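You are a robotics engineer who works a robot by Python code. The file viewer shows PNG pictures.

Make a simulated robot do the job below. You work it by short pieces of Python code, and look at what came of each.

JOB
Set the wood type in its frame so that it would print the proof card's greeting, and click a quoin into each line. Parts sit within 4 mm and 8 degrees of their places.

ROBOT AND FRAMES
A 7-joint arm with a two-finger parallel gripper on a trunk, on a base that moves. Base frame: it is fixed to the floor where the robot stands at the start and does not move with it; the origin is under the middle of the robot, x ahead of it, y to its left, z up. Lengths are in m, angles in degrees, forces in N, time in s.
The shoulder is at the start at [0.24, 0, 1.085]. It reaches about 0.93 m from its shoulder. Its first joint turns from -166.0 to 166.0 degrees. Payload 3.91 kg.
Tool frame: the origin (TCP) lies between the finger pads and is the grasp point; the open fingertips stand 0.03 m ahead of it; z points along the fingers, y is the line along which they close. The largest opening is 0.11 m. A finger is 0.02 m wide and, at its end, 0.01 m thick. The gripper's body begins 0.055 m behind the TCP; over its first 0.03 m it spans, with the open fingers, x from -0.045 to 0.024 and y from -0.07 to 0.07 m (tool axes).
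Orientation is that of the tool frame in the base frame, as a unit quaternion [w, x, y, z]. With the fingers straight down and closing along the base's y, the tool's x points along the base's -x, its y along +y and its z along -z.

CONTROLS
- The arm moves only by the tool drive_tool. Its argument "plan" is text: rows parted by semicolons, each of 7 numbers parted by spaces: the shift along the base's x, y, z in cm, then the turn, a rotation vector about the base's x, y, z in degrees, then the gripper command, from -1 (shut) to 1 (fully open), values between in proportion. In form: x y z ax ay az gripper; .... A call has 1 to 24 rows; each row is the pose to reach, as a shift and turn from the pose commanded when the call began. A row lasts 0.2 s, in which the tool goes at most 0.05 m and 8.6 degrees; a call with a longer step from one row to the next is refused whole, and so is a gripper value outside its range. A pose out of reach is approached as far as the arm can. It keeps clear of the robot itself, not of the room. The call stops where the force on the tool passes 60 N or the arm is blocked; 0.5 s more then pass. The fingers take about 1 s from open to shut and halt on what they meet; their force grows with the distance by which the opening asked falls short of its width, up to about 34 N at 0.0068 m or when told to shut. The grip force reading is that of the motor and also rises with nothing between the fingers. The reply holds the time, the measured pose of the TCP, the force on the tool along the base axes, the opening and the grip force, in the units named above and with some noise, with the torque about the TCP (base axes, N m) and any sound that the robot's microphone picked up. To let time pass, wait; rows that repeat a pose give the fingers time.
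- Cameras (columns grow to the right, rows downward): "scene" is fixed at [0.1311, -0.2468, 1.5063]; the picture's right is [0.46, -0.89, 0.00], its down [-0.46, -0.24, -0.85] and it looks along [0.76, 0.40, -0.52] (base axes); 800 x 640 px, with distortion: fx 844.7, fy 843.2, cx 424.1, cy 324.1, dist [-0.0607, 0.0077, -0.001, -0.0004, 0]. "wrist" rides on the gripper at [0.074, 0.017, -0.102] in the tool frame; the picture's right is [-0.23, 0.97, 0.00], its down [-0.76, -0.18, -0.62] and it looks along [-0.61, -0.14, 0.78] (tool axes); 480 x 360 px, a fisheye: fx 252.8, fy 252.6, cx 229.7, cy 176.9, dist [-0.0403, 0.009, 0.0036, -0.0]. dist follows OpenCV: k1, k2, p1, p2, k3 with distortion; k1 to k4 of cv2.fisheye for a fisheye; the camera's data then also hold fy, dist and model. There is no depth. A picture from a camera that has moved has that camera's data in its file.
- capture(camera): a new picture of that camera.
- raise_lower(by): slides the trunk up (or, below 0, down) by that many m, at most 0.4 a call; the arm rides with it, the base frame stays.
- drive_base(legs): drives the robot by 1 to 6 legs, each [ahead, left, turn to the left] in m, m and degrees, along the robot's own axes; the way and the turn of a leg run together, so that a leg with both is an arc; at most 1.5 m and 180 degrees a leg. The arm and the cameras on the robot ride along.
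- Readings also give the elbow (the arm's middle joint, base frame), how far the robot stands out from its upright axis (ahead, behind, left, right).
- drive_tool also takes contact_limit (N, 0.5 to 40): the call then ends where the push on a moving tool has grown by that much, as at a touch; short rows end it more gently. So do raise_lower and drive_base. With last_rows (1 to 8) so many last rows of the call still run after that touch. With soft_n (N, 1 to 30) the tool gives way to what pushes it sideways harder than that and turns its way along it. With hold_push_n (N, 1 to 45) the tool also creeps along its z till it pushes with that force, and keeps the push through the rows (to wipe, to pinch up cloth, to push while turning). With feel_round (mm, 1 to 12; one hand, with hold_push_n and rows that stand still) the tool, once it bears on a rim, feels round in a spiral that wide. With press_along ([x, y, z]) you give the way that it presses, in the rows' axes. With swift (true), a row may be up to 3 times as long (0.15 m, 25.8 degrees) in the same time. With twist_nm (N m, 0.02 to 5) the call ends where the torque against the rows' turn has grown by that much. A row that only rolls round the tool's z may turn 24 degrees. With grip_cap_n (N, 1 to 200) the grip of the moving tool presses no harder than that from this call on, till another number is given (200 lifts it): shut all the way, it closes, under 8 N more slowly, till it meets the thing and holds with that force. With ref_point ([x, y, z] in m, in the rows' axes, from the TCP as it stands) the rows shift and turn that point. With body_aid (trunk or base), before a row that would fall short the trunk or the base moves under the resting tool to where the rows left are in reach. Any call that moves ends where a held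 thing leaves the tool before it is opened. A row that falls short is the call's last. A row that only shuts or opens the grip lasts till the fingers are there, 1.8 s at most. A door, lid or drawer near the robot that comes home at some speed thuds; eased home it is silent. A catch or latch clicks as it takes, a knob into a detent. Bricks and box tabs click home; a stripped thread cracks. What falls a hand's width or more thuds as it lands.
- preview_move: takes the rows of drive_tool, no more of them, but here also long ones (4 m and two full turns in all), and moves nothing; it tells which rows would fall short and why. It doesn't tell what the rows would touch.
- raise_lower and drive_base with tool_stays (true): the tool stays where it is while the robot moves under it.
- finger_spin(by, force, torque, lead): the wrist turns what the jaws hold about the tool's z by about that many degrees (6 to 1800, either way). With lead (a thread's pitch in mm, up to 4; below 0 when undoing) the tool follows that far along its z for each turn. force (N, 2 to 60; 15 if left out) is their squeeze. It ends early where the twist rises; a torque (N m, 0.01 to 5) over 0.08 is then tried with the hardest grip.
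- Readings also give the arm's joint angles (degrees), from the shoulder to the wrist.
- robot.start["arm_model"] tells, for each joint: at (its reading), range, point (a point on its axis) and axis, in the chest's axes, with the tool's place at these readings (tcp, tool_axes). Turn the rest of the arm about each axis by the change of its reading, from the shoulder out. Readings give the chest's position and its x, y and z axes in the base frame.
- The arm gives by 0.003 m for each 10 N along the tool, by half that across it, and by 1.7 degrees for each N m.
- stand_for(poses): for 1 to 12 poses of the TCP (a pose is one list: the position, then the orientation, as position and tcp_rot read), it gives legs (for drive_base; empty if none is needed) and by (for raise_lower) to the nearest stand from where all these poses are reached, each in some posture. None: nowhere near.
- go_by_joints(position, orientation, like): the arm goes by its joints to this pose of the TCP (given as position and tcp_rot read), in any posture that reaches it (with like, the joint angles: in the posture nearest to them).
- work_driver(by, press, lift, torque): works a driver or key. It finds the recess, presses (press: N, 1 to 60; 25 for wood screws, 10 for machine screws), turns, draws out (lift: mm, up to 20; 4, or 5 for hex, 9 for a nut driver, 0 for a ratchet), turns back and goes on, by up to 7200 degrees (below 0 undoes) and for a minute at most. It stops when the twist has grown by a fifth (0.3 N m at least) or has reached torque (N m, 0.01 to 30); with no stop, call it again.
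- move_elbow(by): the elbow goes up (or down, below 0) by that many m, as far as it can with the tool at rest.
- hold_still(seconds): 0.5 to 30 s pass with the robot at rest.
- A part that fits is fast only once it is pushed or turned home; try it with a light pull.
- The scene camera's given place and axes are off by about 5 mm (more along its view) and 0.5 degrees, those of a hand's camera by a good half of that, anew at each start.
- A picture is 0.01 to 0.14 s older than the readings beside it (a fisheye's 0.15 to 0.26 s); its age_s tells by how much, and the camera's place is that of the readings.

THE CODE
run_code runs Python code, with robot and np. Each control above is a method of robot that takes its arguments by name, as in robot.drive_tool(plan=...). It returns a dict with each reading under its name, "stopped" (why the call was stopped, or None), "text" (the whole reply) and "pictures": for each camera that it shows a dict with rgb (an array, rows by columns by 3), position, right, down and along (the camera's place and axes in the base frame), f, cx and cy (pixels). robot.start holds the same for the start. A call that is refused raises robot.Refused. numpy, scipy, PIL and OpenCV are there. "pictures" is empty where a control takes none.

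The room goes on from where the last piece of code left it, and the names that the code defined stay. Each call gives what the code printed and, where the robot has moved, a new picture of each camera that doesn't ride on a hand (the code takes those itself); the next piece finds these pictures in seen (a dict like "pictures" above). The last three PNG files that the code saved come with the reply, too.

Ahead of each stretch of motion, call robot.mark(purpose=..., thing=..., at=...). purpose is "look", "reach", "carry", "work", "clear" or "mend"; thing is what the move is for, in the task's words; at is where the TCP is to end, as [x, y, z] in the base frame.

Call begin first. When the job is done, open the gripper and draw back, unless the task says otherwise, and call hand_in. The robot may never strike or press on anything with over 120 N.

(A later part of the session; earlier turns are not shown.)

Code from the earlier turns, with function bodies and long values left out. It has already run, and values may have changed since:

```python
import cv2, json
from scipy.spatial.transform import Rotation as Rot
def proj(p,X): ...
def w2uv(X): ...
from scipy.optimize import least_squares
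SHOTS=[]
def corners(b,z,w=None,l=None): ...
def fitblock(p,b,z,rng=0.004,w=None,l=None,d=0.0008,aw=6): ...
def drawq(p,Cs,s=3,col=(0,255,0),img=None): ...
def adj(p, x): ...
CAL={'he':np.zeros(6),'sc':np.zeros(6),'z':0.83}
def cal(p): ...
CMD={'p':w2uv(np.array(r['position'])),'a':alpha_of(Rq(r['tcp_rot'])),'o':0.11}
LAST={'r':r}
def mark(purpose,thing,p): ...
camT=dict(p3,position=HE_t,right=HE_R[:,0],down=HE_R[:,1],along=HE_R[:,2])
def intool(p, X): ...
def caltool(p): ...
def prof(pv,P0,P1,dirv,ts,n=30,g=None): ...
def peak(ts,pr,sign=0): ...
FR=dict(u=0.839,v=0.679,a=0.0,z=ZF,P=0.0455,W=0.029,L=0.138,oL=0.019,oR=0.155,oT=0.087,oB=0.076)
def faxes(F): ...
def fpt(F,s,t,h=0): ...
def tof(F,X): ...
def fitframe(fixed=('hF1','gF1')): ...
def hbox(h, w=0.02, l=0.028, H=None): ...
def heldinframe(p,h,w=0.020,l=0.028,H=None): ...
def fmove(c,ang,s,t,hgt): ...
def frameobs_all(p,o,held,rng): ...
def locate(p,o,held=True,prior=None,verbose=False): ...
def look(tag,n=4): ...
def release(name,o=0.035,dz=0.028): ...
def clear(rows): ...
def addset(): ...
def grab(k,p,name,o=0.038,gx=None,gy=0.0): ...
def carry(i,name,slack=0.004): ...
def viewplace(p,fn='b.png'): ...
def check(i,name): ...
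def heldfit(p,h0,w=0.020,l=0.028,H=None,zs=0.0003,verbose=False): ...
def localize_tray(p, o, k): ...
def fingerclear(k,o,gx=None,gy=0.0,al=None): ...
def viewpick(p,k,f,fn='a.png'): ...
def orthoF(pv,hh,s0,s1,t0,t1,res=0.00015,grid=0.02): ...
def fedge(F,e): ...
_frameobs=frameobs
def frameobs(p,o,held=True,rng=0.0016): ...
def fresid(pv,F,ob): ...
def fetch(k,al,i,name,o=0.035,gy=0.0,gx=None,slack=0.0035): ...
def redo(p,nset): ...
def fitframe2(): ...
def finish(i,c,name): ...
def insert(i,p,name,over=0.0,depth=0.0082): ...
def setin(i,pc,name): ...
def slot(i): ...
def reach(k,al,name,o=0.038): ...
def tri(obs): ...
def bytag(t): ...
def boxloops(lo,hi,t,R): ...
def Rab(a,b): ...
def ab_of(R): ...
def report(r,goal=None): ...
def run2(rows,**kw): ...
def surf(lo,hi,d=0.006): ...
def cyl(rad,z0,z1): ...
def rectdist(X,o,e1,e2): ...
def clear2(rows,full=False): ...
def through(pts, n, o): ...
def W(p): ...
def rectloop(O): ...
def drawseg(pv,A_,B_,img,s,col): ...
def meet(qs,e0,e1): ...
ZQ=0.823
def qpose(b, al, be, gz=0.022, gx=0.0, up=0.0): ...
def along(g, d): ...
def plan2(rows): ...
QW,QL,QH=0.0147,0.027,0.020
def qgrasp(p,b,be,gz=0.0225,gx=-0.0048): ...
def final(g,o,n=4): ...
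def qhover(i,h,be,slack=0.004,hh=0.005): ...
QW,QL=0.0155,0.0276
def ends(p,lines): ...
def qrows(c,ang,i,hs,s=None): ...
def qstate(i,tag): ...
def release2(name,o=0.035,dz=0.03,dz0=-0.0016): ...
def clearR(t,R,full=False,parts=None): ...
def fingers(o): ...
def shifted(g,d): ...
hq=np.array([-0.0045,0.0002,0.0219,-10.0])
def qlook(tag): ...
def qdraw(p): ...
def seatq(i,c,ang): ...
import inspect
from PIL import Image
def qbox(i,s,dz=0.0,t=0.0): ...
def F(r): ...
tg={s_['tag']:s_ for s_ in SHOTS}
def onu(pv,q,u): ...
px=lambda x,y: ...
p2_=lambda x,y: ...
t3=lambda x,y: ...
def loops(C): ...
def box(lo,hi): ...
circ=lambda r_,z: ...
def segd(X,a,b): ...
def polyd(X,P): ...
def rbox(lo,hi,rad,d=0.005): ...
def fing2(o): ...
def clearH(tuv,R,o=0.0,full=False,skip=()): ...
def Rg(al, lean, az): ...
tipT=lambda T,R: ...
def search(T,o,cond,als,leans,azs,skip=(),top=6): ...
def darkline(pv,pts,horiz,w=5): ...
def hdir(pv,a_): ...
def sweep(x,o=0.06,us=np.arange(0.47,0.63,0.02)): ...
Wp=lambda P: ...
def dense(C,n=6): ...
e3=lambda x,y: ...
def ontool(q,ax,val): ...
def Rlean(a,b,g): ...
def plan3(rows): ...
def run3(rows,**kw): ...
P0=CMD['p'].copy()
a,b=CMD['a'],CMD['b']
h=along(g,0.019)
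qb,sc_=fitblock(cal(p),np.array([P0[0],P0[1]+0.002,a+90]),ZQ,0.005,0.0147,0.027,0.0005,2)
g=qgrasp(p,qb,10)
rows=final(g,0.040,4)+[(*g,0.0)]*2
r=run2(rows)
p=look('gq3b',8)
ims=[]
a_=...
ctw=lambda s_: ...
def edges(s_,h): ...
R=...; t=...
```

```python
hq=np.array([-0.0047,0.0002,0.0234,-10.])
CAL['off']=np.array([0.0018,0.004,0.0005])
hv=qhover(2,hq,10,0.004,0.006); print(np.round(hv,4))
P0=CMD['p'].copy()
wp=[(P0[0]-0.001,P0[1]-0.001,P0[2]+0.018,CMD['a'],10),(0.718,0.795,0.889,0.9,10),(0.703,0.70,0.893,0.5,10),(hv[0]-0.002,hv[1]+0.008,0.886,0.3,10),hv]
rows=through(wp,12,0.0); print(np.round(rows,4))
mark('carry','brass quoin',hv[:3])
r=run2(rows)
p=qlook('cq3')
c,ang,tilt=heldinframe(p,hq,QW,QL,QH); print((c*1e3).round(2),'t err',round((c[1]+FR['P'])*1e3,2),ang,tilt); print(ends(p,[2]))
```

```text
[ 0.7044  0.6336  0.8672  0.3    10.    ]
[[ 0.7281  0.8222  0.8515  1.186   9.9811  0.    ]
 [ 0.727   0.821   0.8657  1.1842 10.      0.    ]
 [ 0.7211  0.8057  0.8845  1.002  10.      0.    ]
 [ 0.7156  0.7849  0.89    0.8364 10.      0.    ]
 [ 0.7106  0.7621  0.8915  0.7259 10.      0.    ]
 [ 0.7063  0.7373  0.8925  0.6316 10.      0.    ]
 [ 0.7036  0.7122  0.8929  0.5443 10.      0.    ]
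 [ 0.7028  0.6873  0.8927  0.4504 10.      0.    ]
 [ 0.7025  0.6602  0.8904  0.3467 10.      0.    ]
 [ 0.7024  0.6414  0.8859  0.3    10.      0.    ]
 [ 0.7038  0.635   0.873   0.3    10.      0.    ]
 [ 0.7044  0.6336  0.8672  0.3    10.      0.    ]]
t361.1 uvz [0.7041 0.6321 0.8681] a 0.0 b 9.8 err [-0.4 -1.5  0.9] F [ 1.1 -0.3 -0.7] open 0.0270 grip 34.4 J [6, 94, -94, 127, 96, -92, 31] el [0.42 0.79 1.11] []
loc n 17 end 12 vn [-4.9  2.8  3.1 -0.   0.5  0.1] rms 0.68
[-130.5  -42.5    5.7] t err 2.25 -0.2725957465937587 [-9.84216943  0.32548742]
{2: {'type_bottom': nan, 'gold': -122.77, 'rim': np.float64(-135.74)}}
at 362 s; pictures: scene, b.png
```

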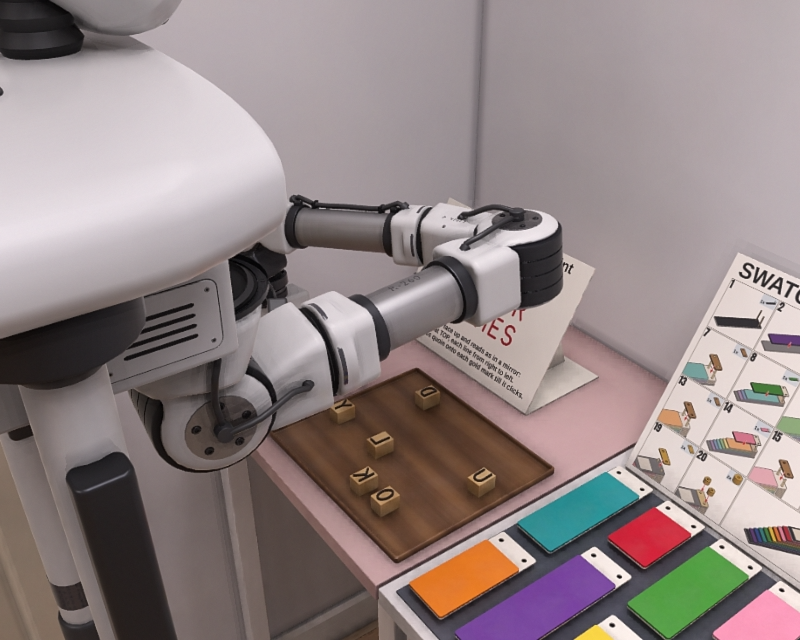

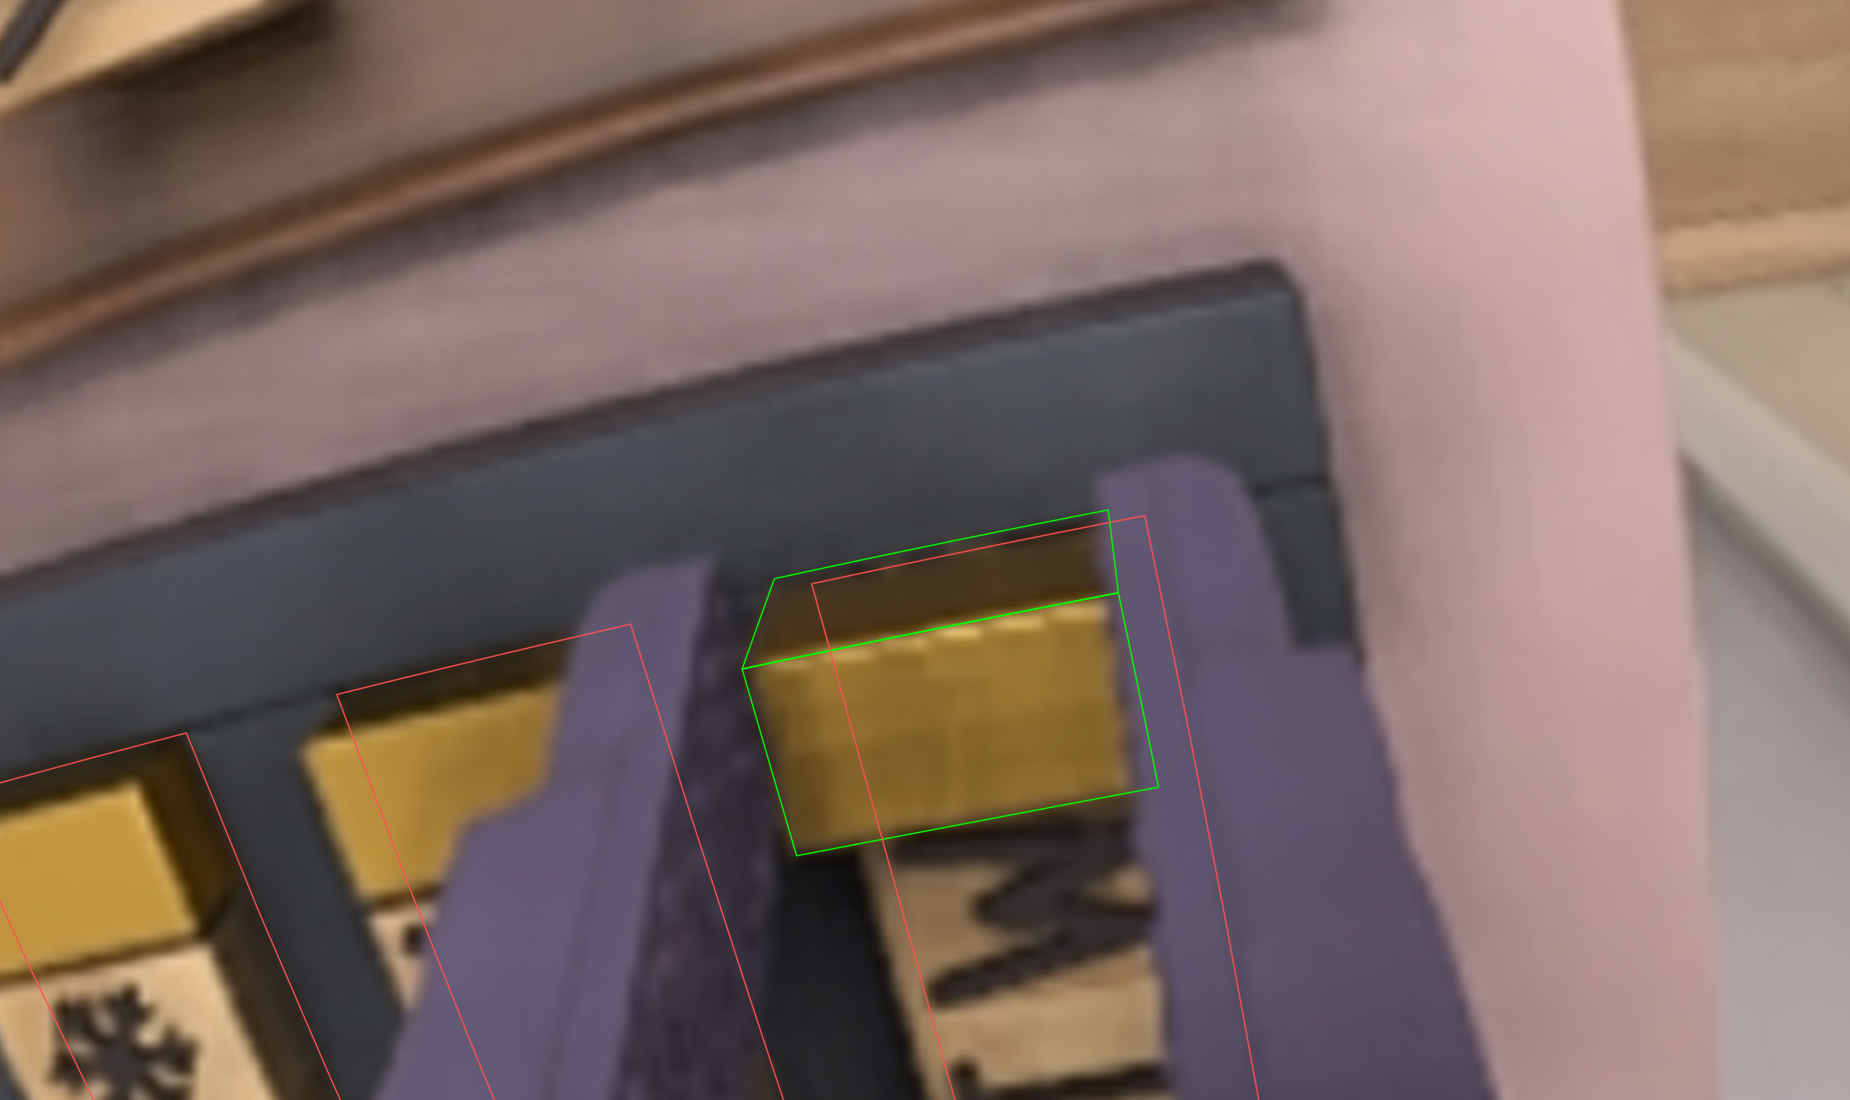

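```python
def qdraw2(p):
    ct=dict(adj(camT,CAL['he']),rgb=np.clip(255*(p['rgb']/255.)**0.7,0,255).astype(np.uint8)); Cb=hbox(hq,QW,QL,QH); a=drawq(ct,[Cb[:4],Cb[[0,1,5,4]]],8)
    G=[np.array([fpt(FR,s,FR['P']*(1-i)+t*FR['W']/2) for s,t in [(0,1),(0,-1),(-FR['L'],-1),(-FR['L'],1)]]) for i in range(3)]
    G.append(dense(np.array([fpt(FR,s,t) for s,t in [(FR['oL'],FR['oT']),(FR['oL'],-FR['oB']),(-FR['oR'],-FR['oB']),(-FR['oR'],FR['oT'])]])))
    a=drawq(cal(p),G,8,(255,80,80),a); a=drawq(cal(p),[qbox(0,-0.1278)[:4],qbox(1,-0.1278)[:4]],8,(80,160,255),a)
    for o_ in p['fob']: cv2.circle(a,tuple(((np.array(o_[-1] if np.size(o_[-1])==2 else o_[1])+0.5)*8).astype(int).tolist()),5,(255,255,0),1)
    Image.fromarray(a[600:1700,450:2400]).save('b.png')
print(p['fob'][:3])
qdraw2(p)
```

```text
[(('g', 0, -1), array([139.87825782, 164.51720055]), np.float64(1131.3982176428194)), (('o', 'oT'), array([ 80.33470033, 161.07021339]), np.float64(832.4863859573666)), (('o', 'oT'), array([ 87.88954152, 177.45140388]), np.float64(824.7101846924545))]
at 362 s; pictures: b.png
```

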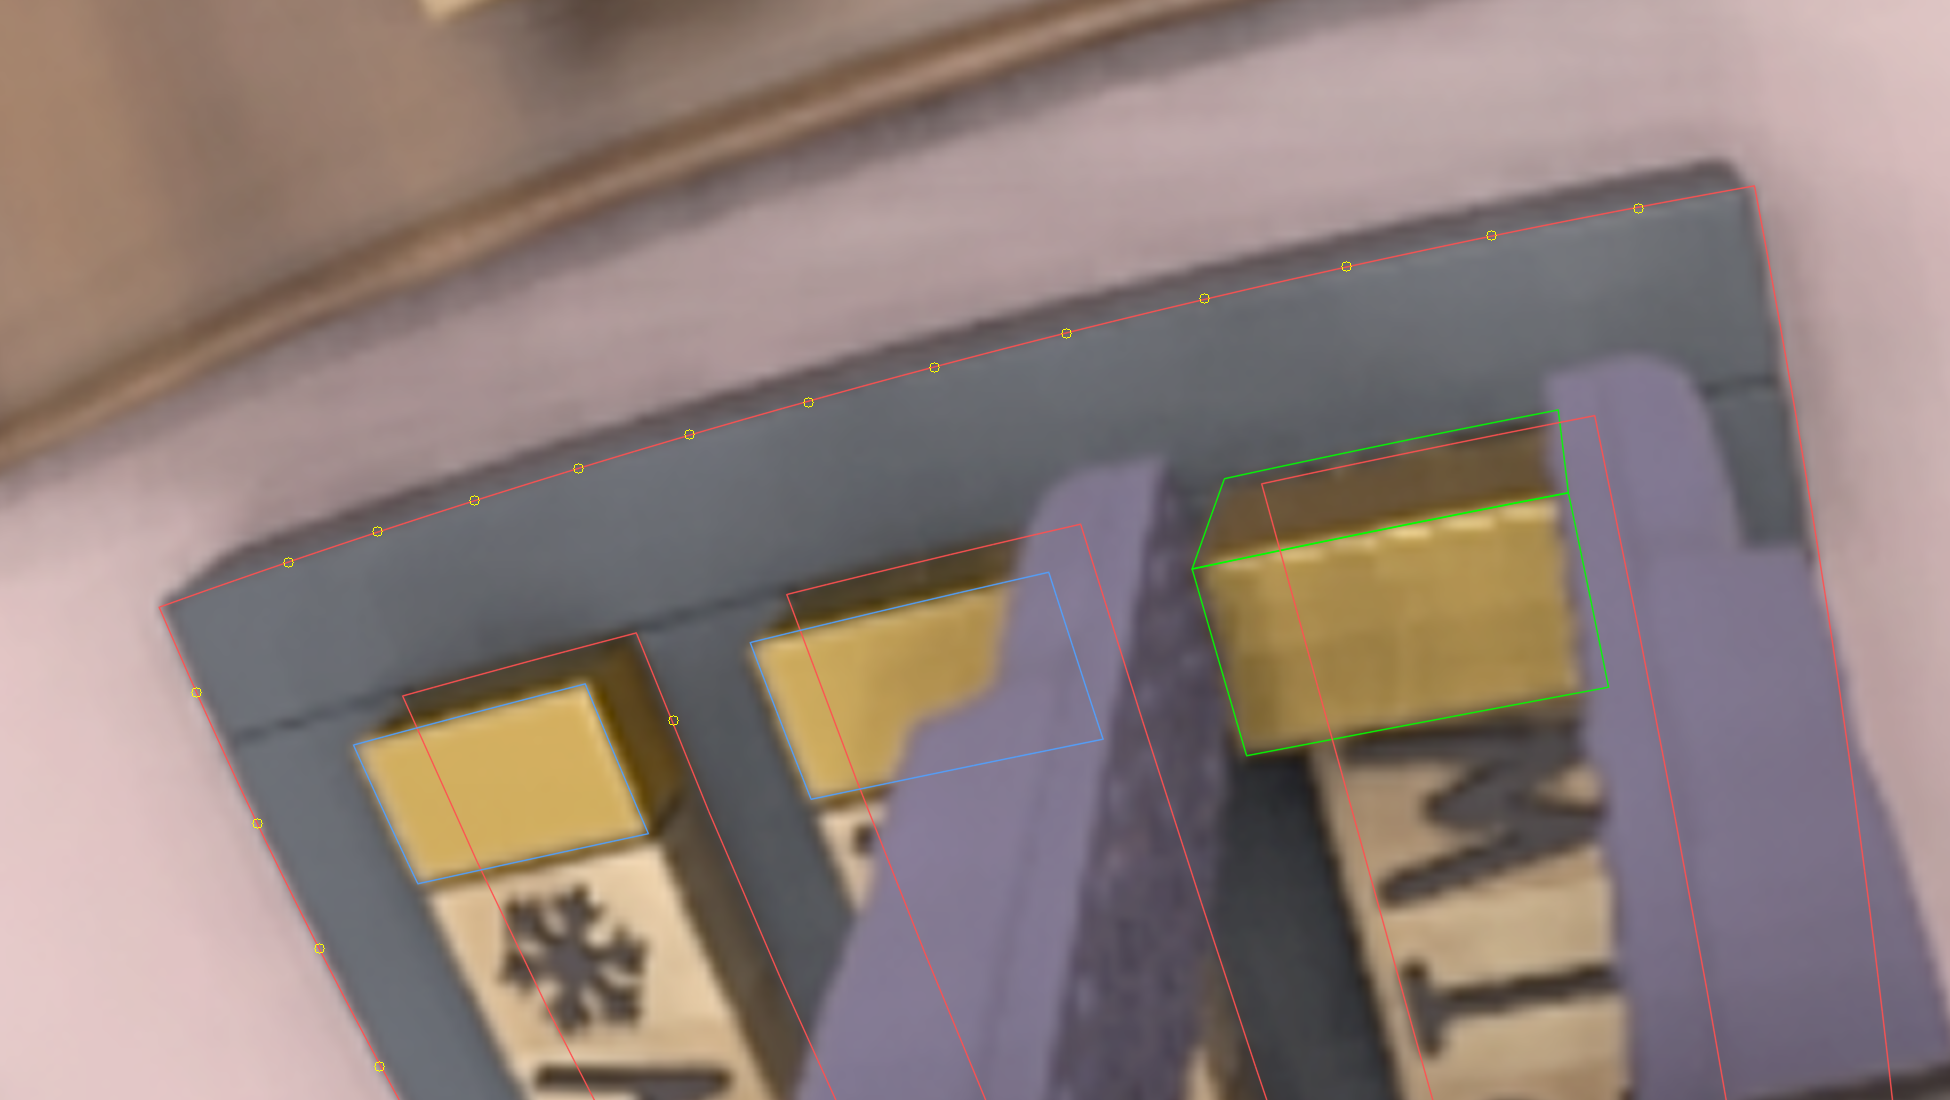

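```python
c2=c+np.array([0,-0.0003,0])
rows=qrows(c2,ang,2,[0.0045,0.003,0.0022],-0.1273)
mark('carry','brass quoin',rows[-1][:3])
r=run2(rows)
p=look('sq3',8); locate(p,0.027,True,SHOTS[-2]['vn'],True); qdraw2(p)
c,ang,tilt=heldinframe(p,hq,QW,QL,QH); print((c*1e3).round(2),'t err',round((c[1]+FR['P'])*1e3,2),ang,tilt)
```

```text
t362.5 uvz [0.7065 0.6316 0.864 ] a 0.7 b 9.9 err [-1.1 -0.1  0.3] F [ 0.7 -1.1 -1. ] open 0.0270 grip 33.9 J [5, 94, -95, 127, 95, -92, 31] el [0.42 0.79 1.1 ] []
loc n 17 end 12 vn [-4.5  1.8  3.1  1.1  0.6  1.1] rms 0.28
[-127.76  -44.22    1.78] t err 0.53 0.23167848196968402 [-9.84639953  0.34670364]
at 363 s; pictures: scene, b.png
```

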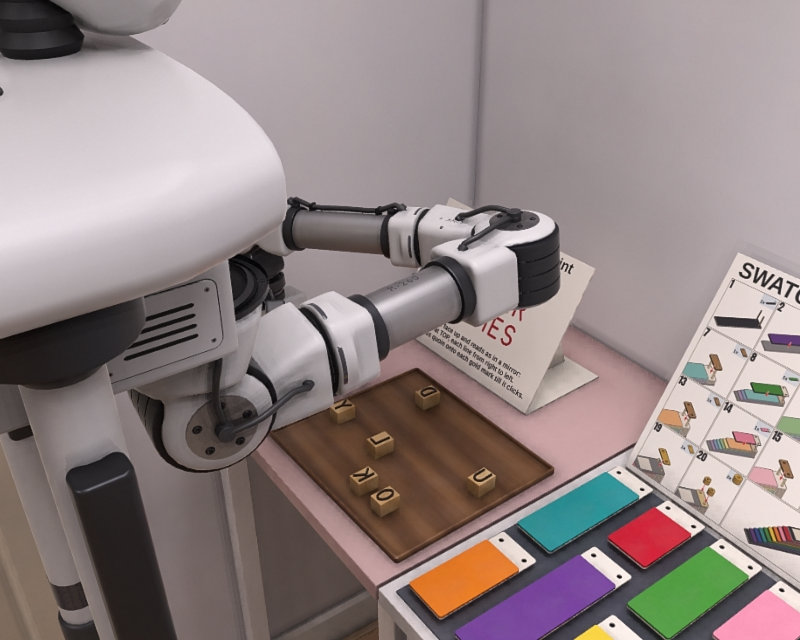

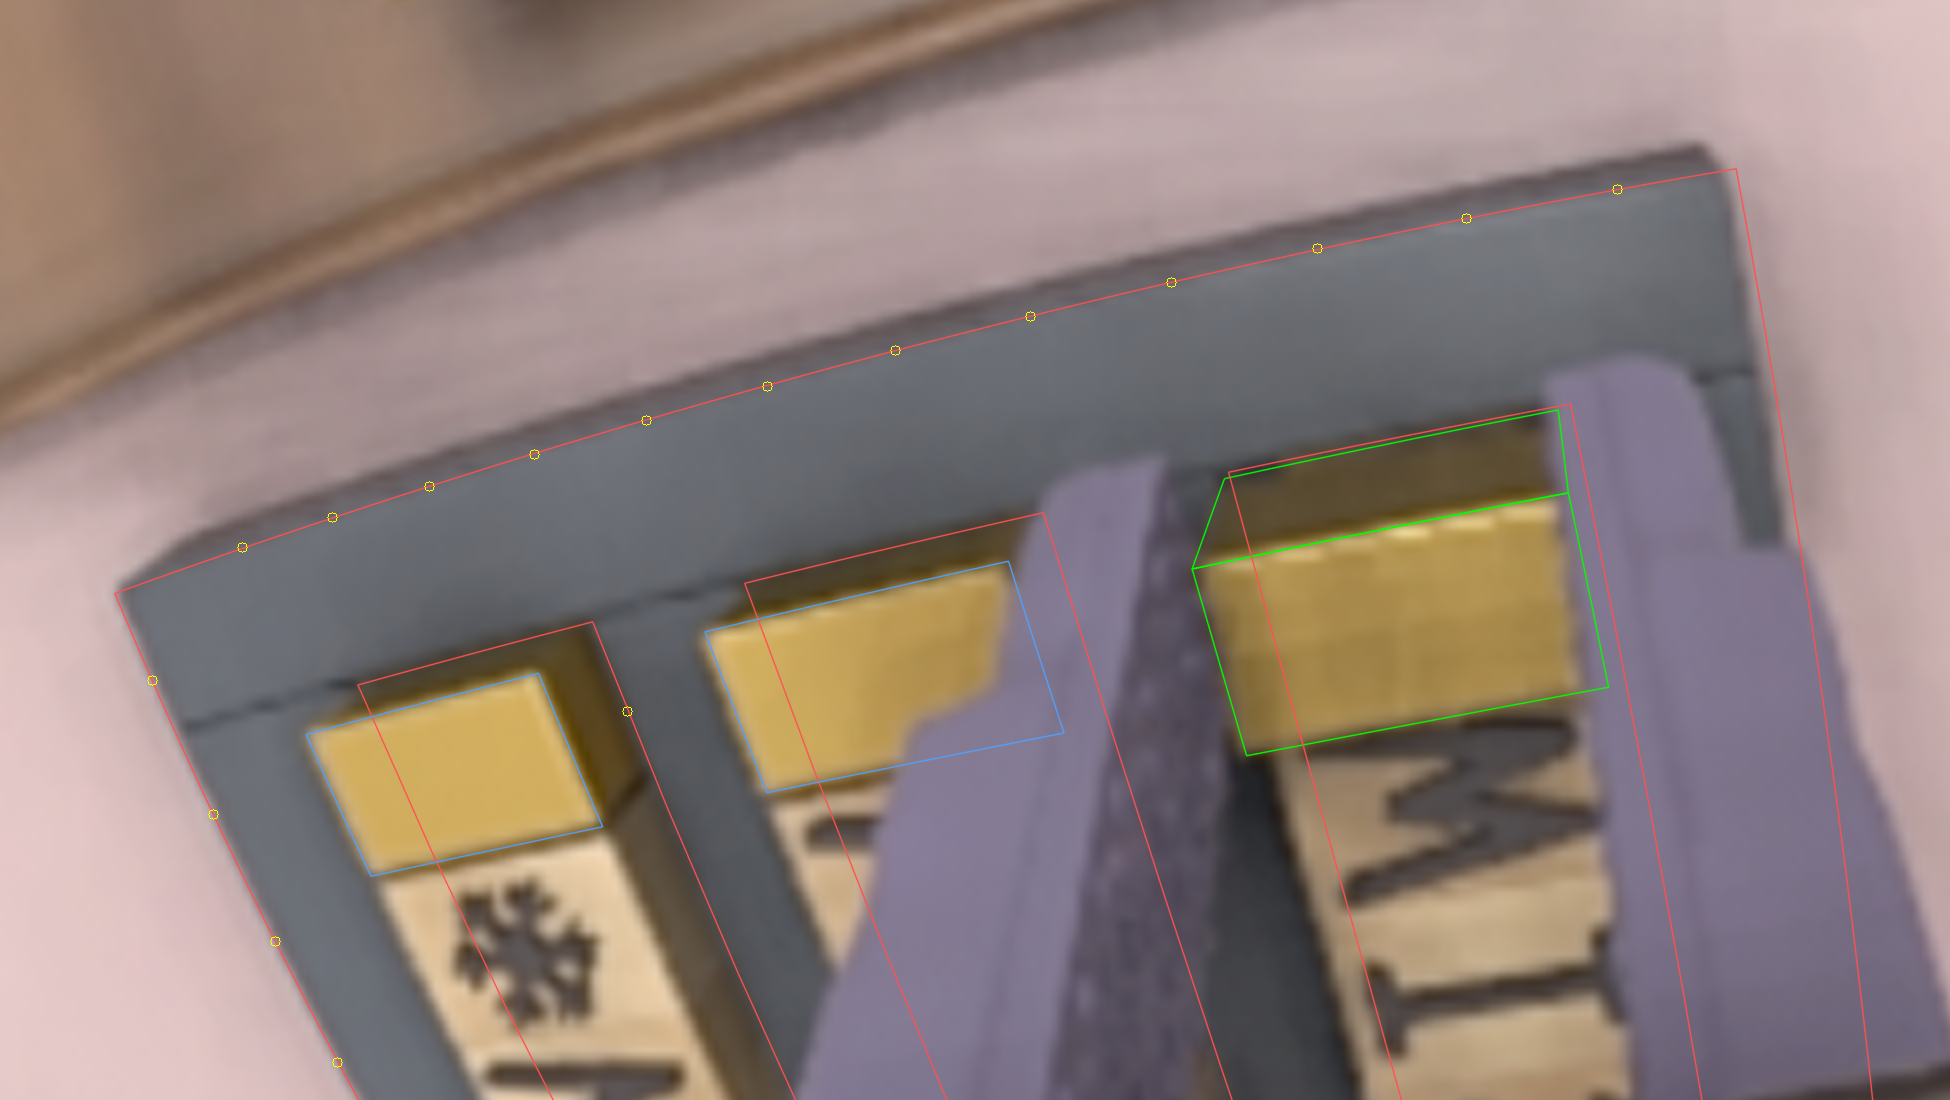

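```python
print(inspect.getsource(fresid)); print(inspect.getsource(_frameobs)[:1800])
def nearobs(p):
    pv=cal(p); eu,ev=faxes(FR); ts=np.arange(-0.002,0.002,0.00004); g_=p['rgb'][...,0].astype(float); ob=[]
    for s in (-0.148,-0.144,-0.140,-0.130,-0.126):
        P0,P1=fpt(FR,s-0.0018,-FR['oB']),fpt(FR,s+0.0018,-FR['oB'])
        t_,st=peak(ts,prof(pv,P0,P1,ev,ts,g=g_),-1); print(round(t_*1e3,2),end=' ')
        if np.isfinite(t_): ob.append((('o','oB'),proj(pv,(P0+P1)/2+ev*t_)[0],st))
    print(); return ob
def relocate(p):
    ob=p['fob']+nearobs(p); v0=p['vn'].copy()
    s=least_squares(lambda x:np.r_[fresid(adj(p,CAL['he']+x*1e-3),FR,ob)/0.25,(x-v0*1e3)/np.array([1.5]*3+[3.]*3)],v0*1e3,loss='soft_l1')
    p['vn']=s.x*1e-3; print(s.x.round(1),s.fun.round(1))
relocate(p)
c,ang,tilt=heldinframe(p,hq,QW,QL,QH); print((c*1e3).round(2),'t err',round((c[1]+FR['P'])*1e3,2),ang,tilt)
```

```text
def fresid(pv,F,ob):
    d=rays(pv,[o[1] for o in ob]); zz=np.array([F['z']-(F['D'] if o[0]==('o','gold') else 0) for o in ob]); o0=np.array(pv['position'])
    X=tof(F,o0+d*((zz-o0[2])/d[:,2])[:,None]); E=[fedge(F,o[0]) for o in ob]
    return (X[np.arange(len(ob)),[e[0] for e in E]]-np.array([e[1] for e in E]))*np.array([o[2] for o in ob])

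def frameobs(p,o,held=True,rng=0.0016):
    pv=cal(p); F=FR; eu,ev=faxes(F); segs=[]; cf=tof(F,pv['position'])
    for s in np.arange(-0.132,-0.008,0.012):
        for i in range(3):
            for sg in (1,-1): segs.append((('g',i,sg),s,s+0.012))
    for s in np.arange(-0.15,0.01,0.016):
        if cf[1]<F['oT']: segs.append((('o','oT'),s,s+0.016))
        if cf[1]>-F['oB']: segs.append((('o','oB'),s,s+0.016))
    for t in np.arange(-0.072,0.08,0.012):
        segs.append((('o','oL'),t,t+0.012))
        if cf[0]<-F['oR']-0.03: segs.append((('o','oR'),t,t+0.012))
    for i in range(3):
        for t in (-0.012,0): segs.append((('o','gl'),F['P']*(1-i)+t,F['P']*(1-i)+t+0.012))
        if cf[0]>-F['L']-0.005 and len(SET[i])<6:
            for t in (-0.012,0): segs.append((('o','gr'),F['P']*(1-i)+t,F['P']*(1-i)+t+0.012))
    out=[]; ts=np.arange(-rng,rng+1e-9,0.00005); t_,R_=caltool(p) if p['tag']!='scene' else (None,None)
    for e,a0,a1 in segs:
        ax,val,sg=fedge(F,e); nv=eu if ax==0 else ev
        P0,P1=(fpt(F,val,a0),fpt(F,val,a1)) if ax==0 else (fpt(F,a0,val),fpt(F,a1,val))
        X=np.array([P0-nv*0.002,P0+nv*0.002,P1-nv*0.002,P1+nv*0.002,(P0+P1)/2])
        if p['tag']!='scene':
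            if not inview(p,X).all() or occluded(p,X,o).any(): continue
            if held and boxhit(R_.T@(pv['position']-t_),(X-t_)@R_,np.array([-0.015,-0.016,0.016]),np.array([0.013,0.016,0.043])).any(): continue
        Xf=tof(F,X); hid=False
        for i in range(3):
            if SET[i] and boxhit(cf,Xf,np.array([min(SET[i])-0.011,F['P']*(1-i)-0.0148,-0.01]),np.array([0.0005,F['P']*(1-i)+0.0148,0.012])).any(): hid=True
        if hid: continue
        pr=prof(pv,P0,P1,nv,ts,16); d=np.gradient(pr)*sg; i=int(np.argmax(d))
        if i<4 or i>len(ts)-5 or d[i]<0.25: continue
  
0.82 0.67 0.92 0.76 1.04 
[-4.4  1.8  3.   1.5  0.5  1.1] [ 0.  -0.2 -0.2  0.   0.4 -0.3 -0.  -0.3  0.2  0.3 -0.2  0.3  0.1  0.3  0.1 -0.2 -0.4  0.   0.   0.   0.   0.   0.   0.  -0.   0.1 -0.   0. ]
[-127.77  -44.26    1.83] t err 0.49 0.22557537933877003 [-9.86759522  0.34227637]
at 363 s; pictures: none, as the robot has not moved
```

```python
_nearobs=nearobs
def nearobs(p): return [(o_[0],o_[1],1000.) for o_ in _nearobs(p)]
relocate(p)
c,ang,tilt=heldinframe(p,hq,QW,QL,QH); print((c*1e3).round(2),'t err',round((c[1]+FR['P'])*1e3,2),ang,tilt)
for k in ('q2done_b','sq2','cq1'):
    s_={s__['tag']:s__ for s__ in SHOTS}[k]
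    if 'vn' in s_: print(k,end=' '); _nearobs(s_)
```

```text
0.77 0.62 0.87 0.71 1.0 
[-4.   2.1  2.1  2.   1.4  1.4] [-0.9 -0.1 -0.   0.1  0.5 -0.3 -0.  -0.3  0.2  0.3 -0.2  0.3  0.1  0.3  0.1 -0.2 -0.4  0.  -0.6  0.4 -0.2  0.9  0.3  0.2 -0.6  0.2  0.3  0.1]
[-127.96  -44.95    2.75] t err -0.2 0.24666578381191537 [-9.88555776  0.2877924 ]
q2done_b -0.28 -0.15 -0.19 -0.07 0.04 
sq2 -0.12 0.05 0.2 0.31 0.24 
cq1 -0.07 -0.16 -0.02 -0.1 0.02
at 363 s; pictures: none, as the robot has not moved
```

```python
rows=qrows(c+np.array([0,0.0001,0]),ang,2,[0.0016,0.0004,-0.002,-0.0045,-0.0068,-0.0083],-0.1274)
mark('carry','brass quoin',rows[-1][:3])
r=run2(rows,contact_limit=6)
```

```text
t364.7 uvz [0.7085 0.6307 0.8524] a 0.2 b 10.0 err [ 0.3 -1.1 -0.2] F [ 0.3  0.3 -0.4] open 0.0270 grip 33.7 J [5, 93, -96, 127, 94, -92, 32] el [0.42 0.79 1.1 ] []
at 365 s; pictures: scene
```

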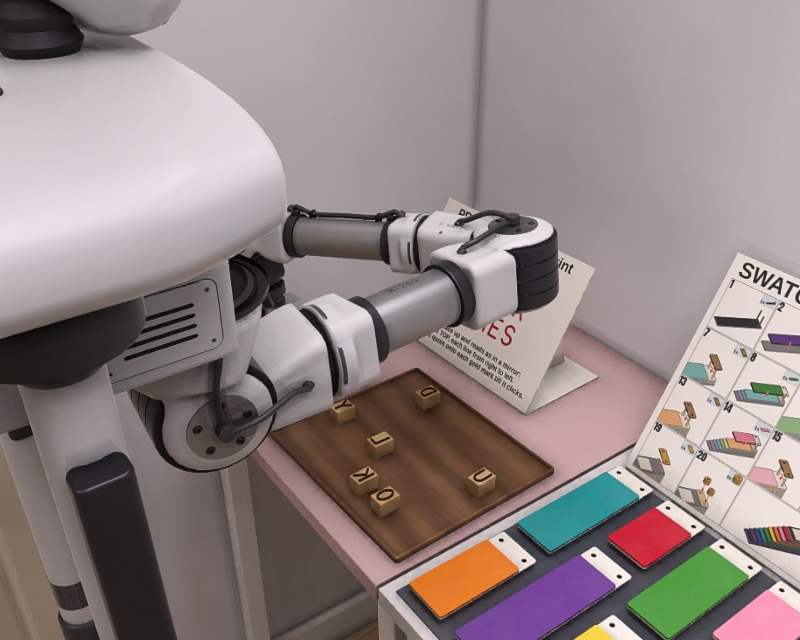

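```python
P0=CMD['p'].copy(); a,b=CMD['a'],CMD['b']
rows=[(*(P0+[0,0,-d]),a,b,0.0) for d in (0.0016,0.0032,0.0046,0.0058,0.0058,0.0058)]
mark('work','brass quoin',rows[-1][:3])
r=run2(rows,contact_limit=25); print(F(r),r['moment'])
```

```text
t366.1 uvz [0.7076 0.631  0.8512] a 0.2 b 10.0 err [-0.6 -0.8  4.4] F [-0.3  0.8 11. ] open 0.0270 grip 34.4 J [5, 93, -97, 126, 93, -92, 31] el [0.42 0.79 1.1 ] ['mean force: [0.29, -1.82, 10.94]', 'heard: snap']
[-1.51  1.06 10.94] [-0.05, 0.09, 0.0]
at 366 s; pictures: scene
```

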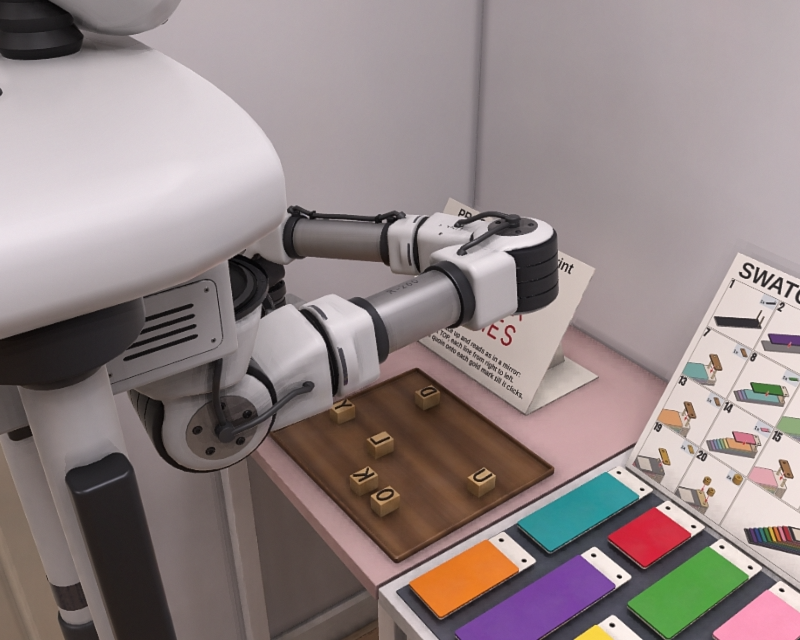

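```python
P1=CMD['p'].copy(); e=P1+[-0.0002,0.0002,0.0054]
mark('work','brass quoin',e)
r=run2([(*(P1+(e-P1)*0.55),a,b,0.0)]+[(*e,a,b,0.0)]*4); print(F(r), r['moment'])
```

```text
t367.2 uvz [0.7076 0.6309 0.8512] a 0.2 b 9.8 err [-0.4 -1.1 -1. ] F [ 3.   1.6 -2.5] open 0.0270 grip 34.1 J [5, 93, -96, 127, 93, -92, 32] el [0.42 0.79 1.1 ] ['mean force: [3.0, 1.84, -2.54]']
[ 2.97  1.89 -2.54] [0.04, 0.03, -0.02]
at 367 s; pictures: scene
```

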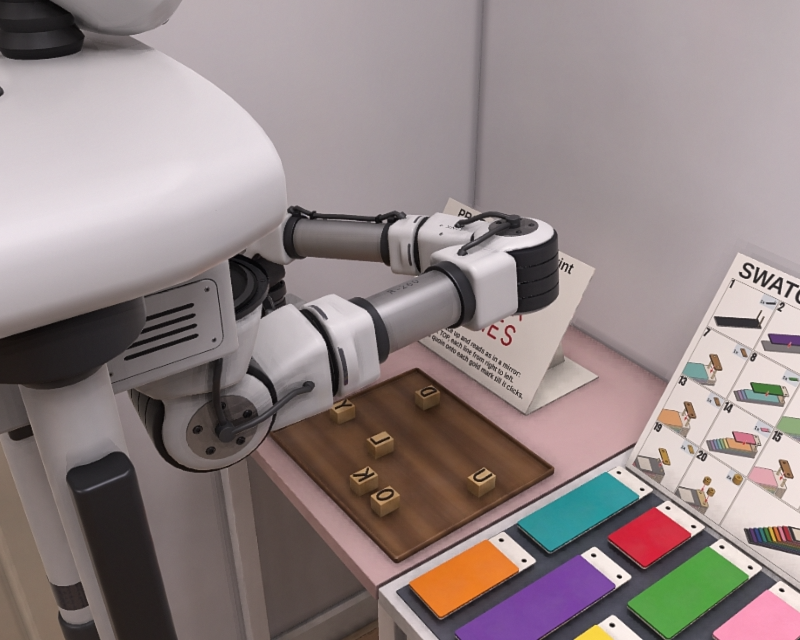

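```python
e=CMD['p']+[0.00045,0.0003,0.0]
r=run2([(*e,a,b,0.0)]*4); print(F(r), r['moment'])
```

```text
t368.1 uvz [0.7076 0.6309 0.8512] a 0.2 b 9.8 err [-0.8 -1.4 -1. ] F [ 3.   1.9 -3.1] open 0.0270 grip 34.3 J [5, 93, -96, 127, 93, -92, 32] el [0.42 0.79 1.1 ] ['mean force: [2.73, 1.93, -2.59]']
[ 2.93  1.61 -2.59] [0.02, 0.04, 0.0]
at 368 s; pictures: scene
```

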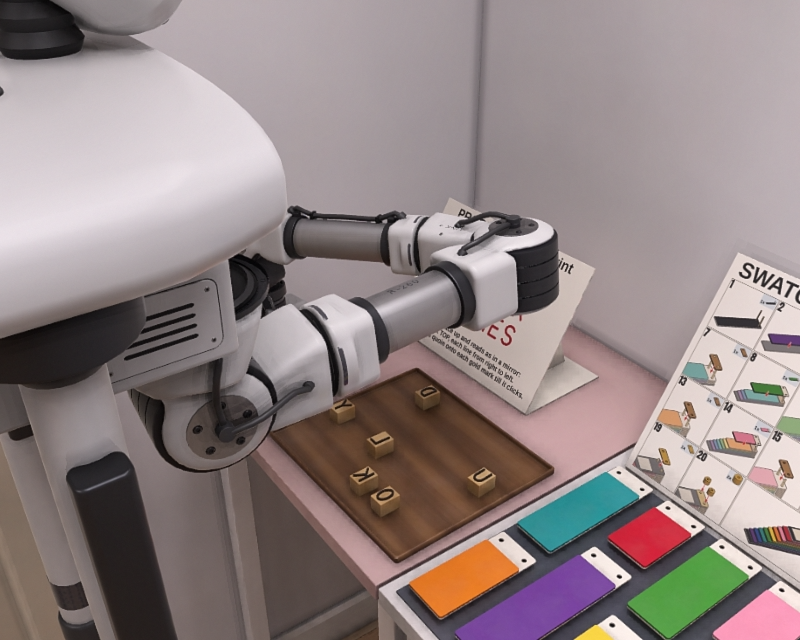

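```python
e=CMD['p']+[0.0003,0.0,-0.0016]
mark('clear','brass quoin',e)
r=run2([(*e,a,b,0.0),(*e,a,b,0.035),(*e,a,b,0.035)]); print(F(r), r['moment'])
```

```text
t369.2 uvz [0.7076 0.6309 0.8512] a 0.0 b 9.9 err [-1.1 -1.4  0.6] F [-0.5 -0.4  0.1] open 0.0347 grip 0.0 J [5, 93, -96, 127, 93, -92, 31] el [0.42 0.79 1.1 ] ['mean force: [0.3, 0.21, 0.27]']
[0.32 0.18 0.27] [0.01, 0.01, 0.01]
at 369 s; pictures: scene
```

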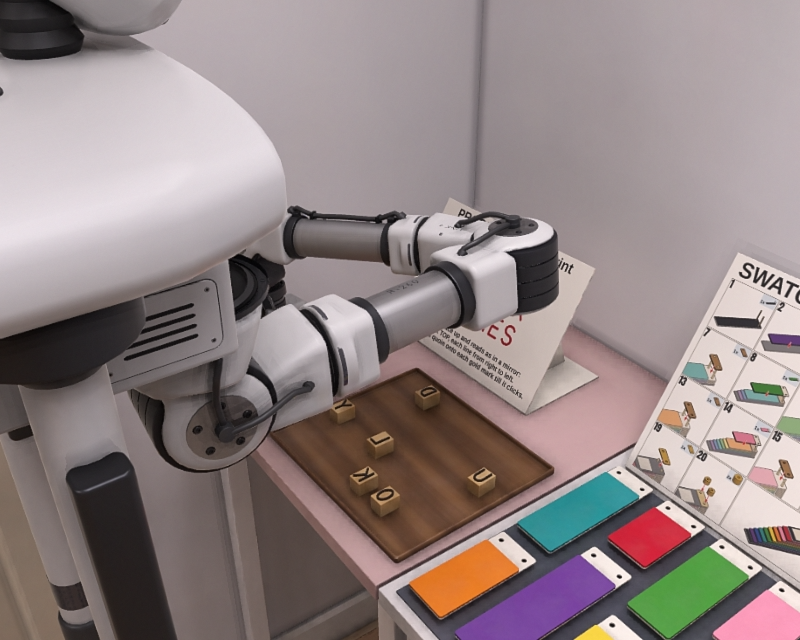

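```python
P0=CMD['p'].copy()
wp=[(P0[0]-0.001,P0[1],P0[2]+0.015,a,b),(P0[0]-0.002,P0[1]+0.001,P0[2]+0.04,a,b),(0.72,0.665,0.95,0,4),(0.735,0.695,1.0,0,-3)]
rows=through(wp,10,0.035)
rows=[(*x[:5],0.035 if x[2]<P0[2]+0.03 else 0.11) for x in rows]
mark('clear','brass quoin',rows[-1][:3])
r=run2(rows)
p=look('final',12); print(LAST['r']['text'].split('joint angles')[0], [l for l in LAST['r']['text'].split('\n') if 'heard' in l])
Image.fromarray(p['rgb']).resize((1440,1080),Image.LANCZOS).save('a.png')
o=orthoF(cal(p),0.0113,-0.165,0.03,-0.09,0.095,0.00016,0)
Image.fromarray(np.hstack([o,o[:,::-1]])).save('b.png')
```

```text
t371.6 uvz [0.7348 0.6942 0.9992] a 0.0 b -3.2 err [-0.2 -0.8 -0.8] F [-0.8  0.6 -0.2] open 0.1100 grip 0.1 J [12, 98, -76, 120, 103, -95, 20] el [0.38 0.78 1.15] []
clock: 372.1
position: [0.946, 0.3561, 0.9989]
tcp_rot: [0.025, -0.529, 0.848, 0.011]
ft_force: [1.4, 0.8, -0.9]
mean force: [-0.03, -0.15, -0.23]
moment: [0.05, 0.0, -0.02]
opening: 0.11
grip_force: 0.1
 []
at 372 s; pictures: scene, a.png
```

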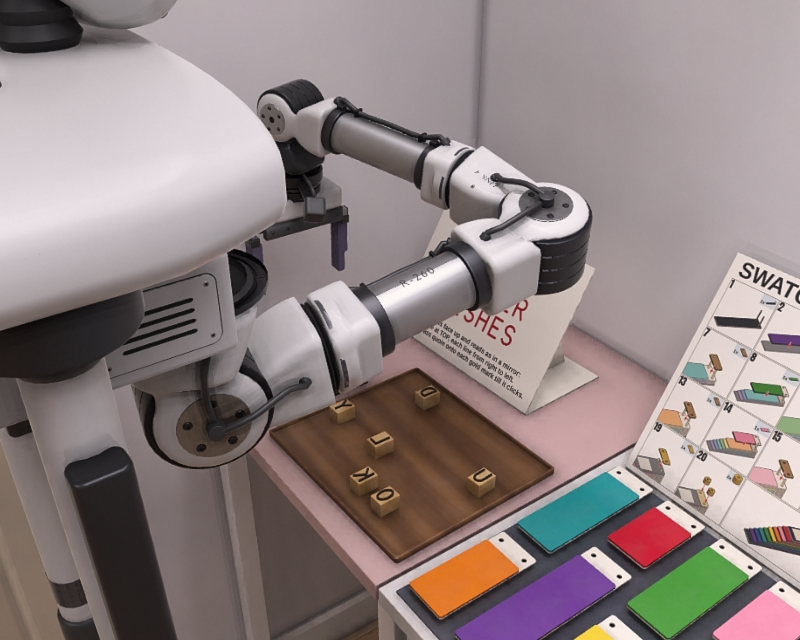

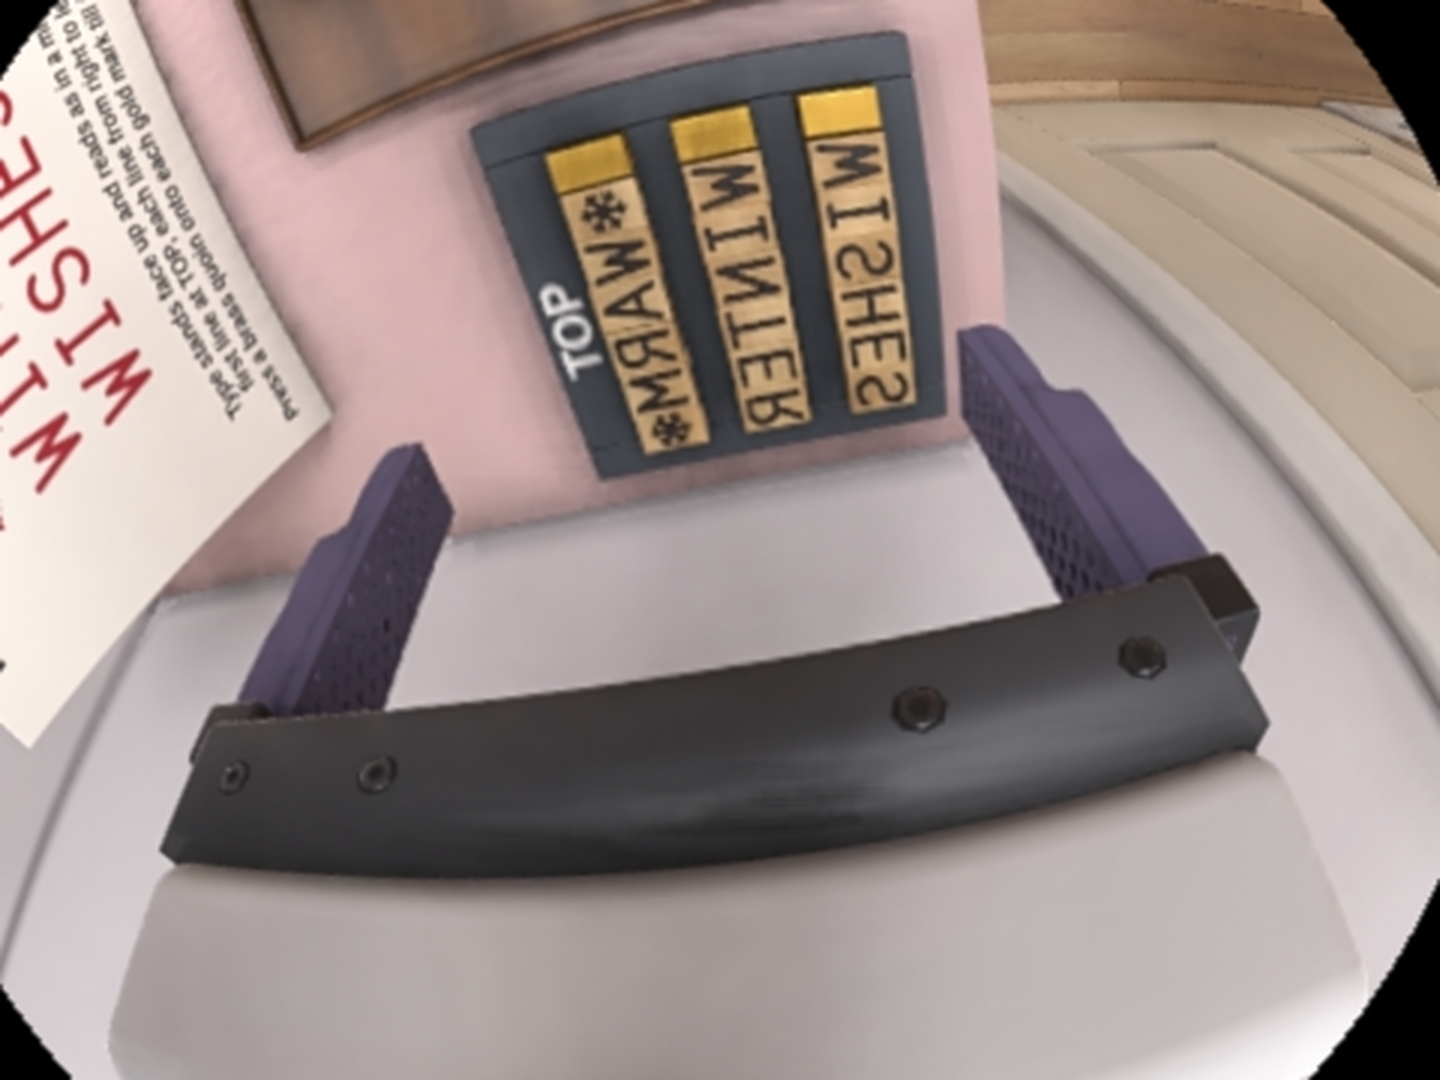

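```python
o=orthoF(cal(p),0.0113,-0.165,0.03,-0.09,0.095,0.0002,0)
Image.fromarray(np.hstack([o,o[:,::-1]])).save('proof.png')
s_=robot.capture(camera='scene')['pictures']['scene']
Image.fromarray(np.hstack([robot.start['pictures']['scene']['rgb'][180:620,240:800],s_['rgb'][180:620,240:800]])).resize((1904,748),Image.LANCZOS).save('cmp.png')
```

```text
at 372 s; pictures: proof.png, cmp.png
```

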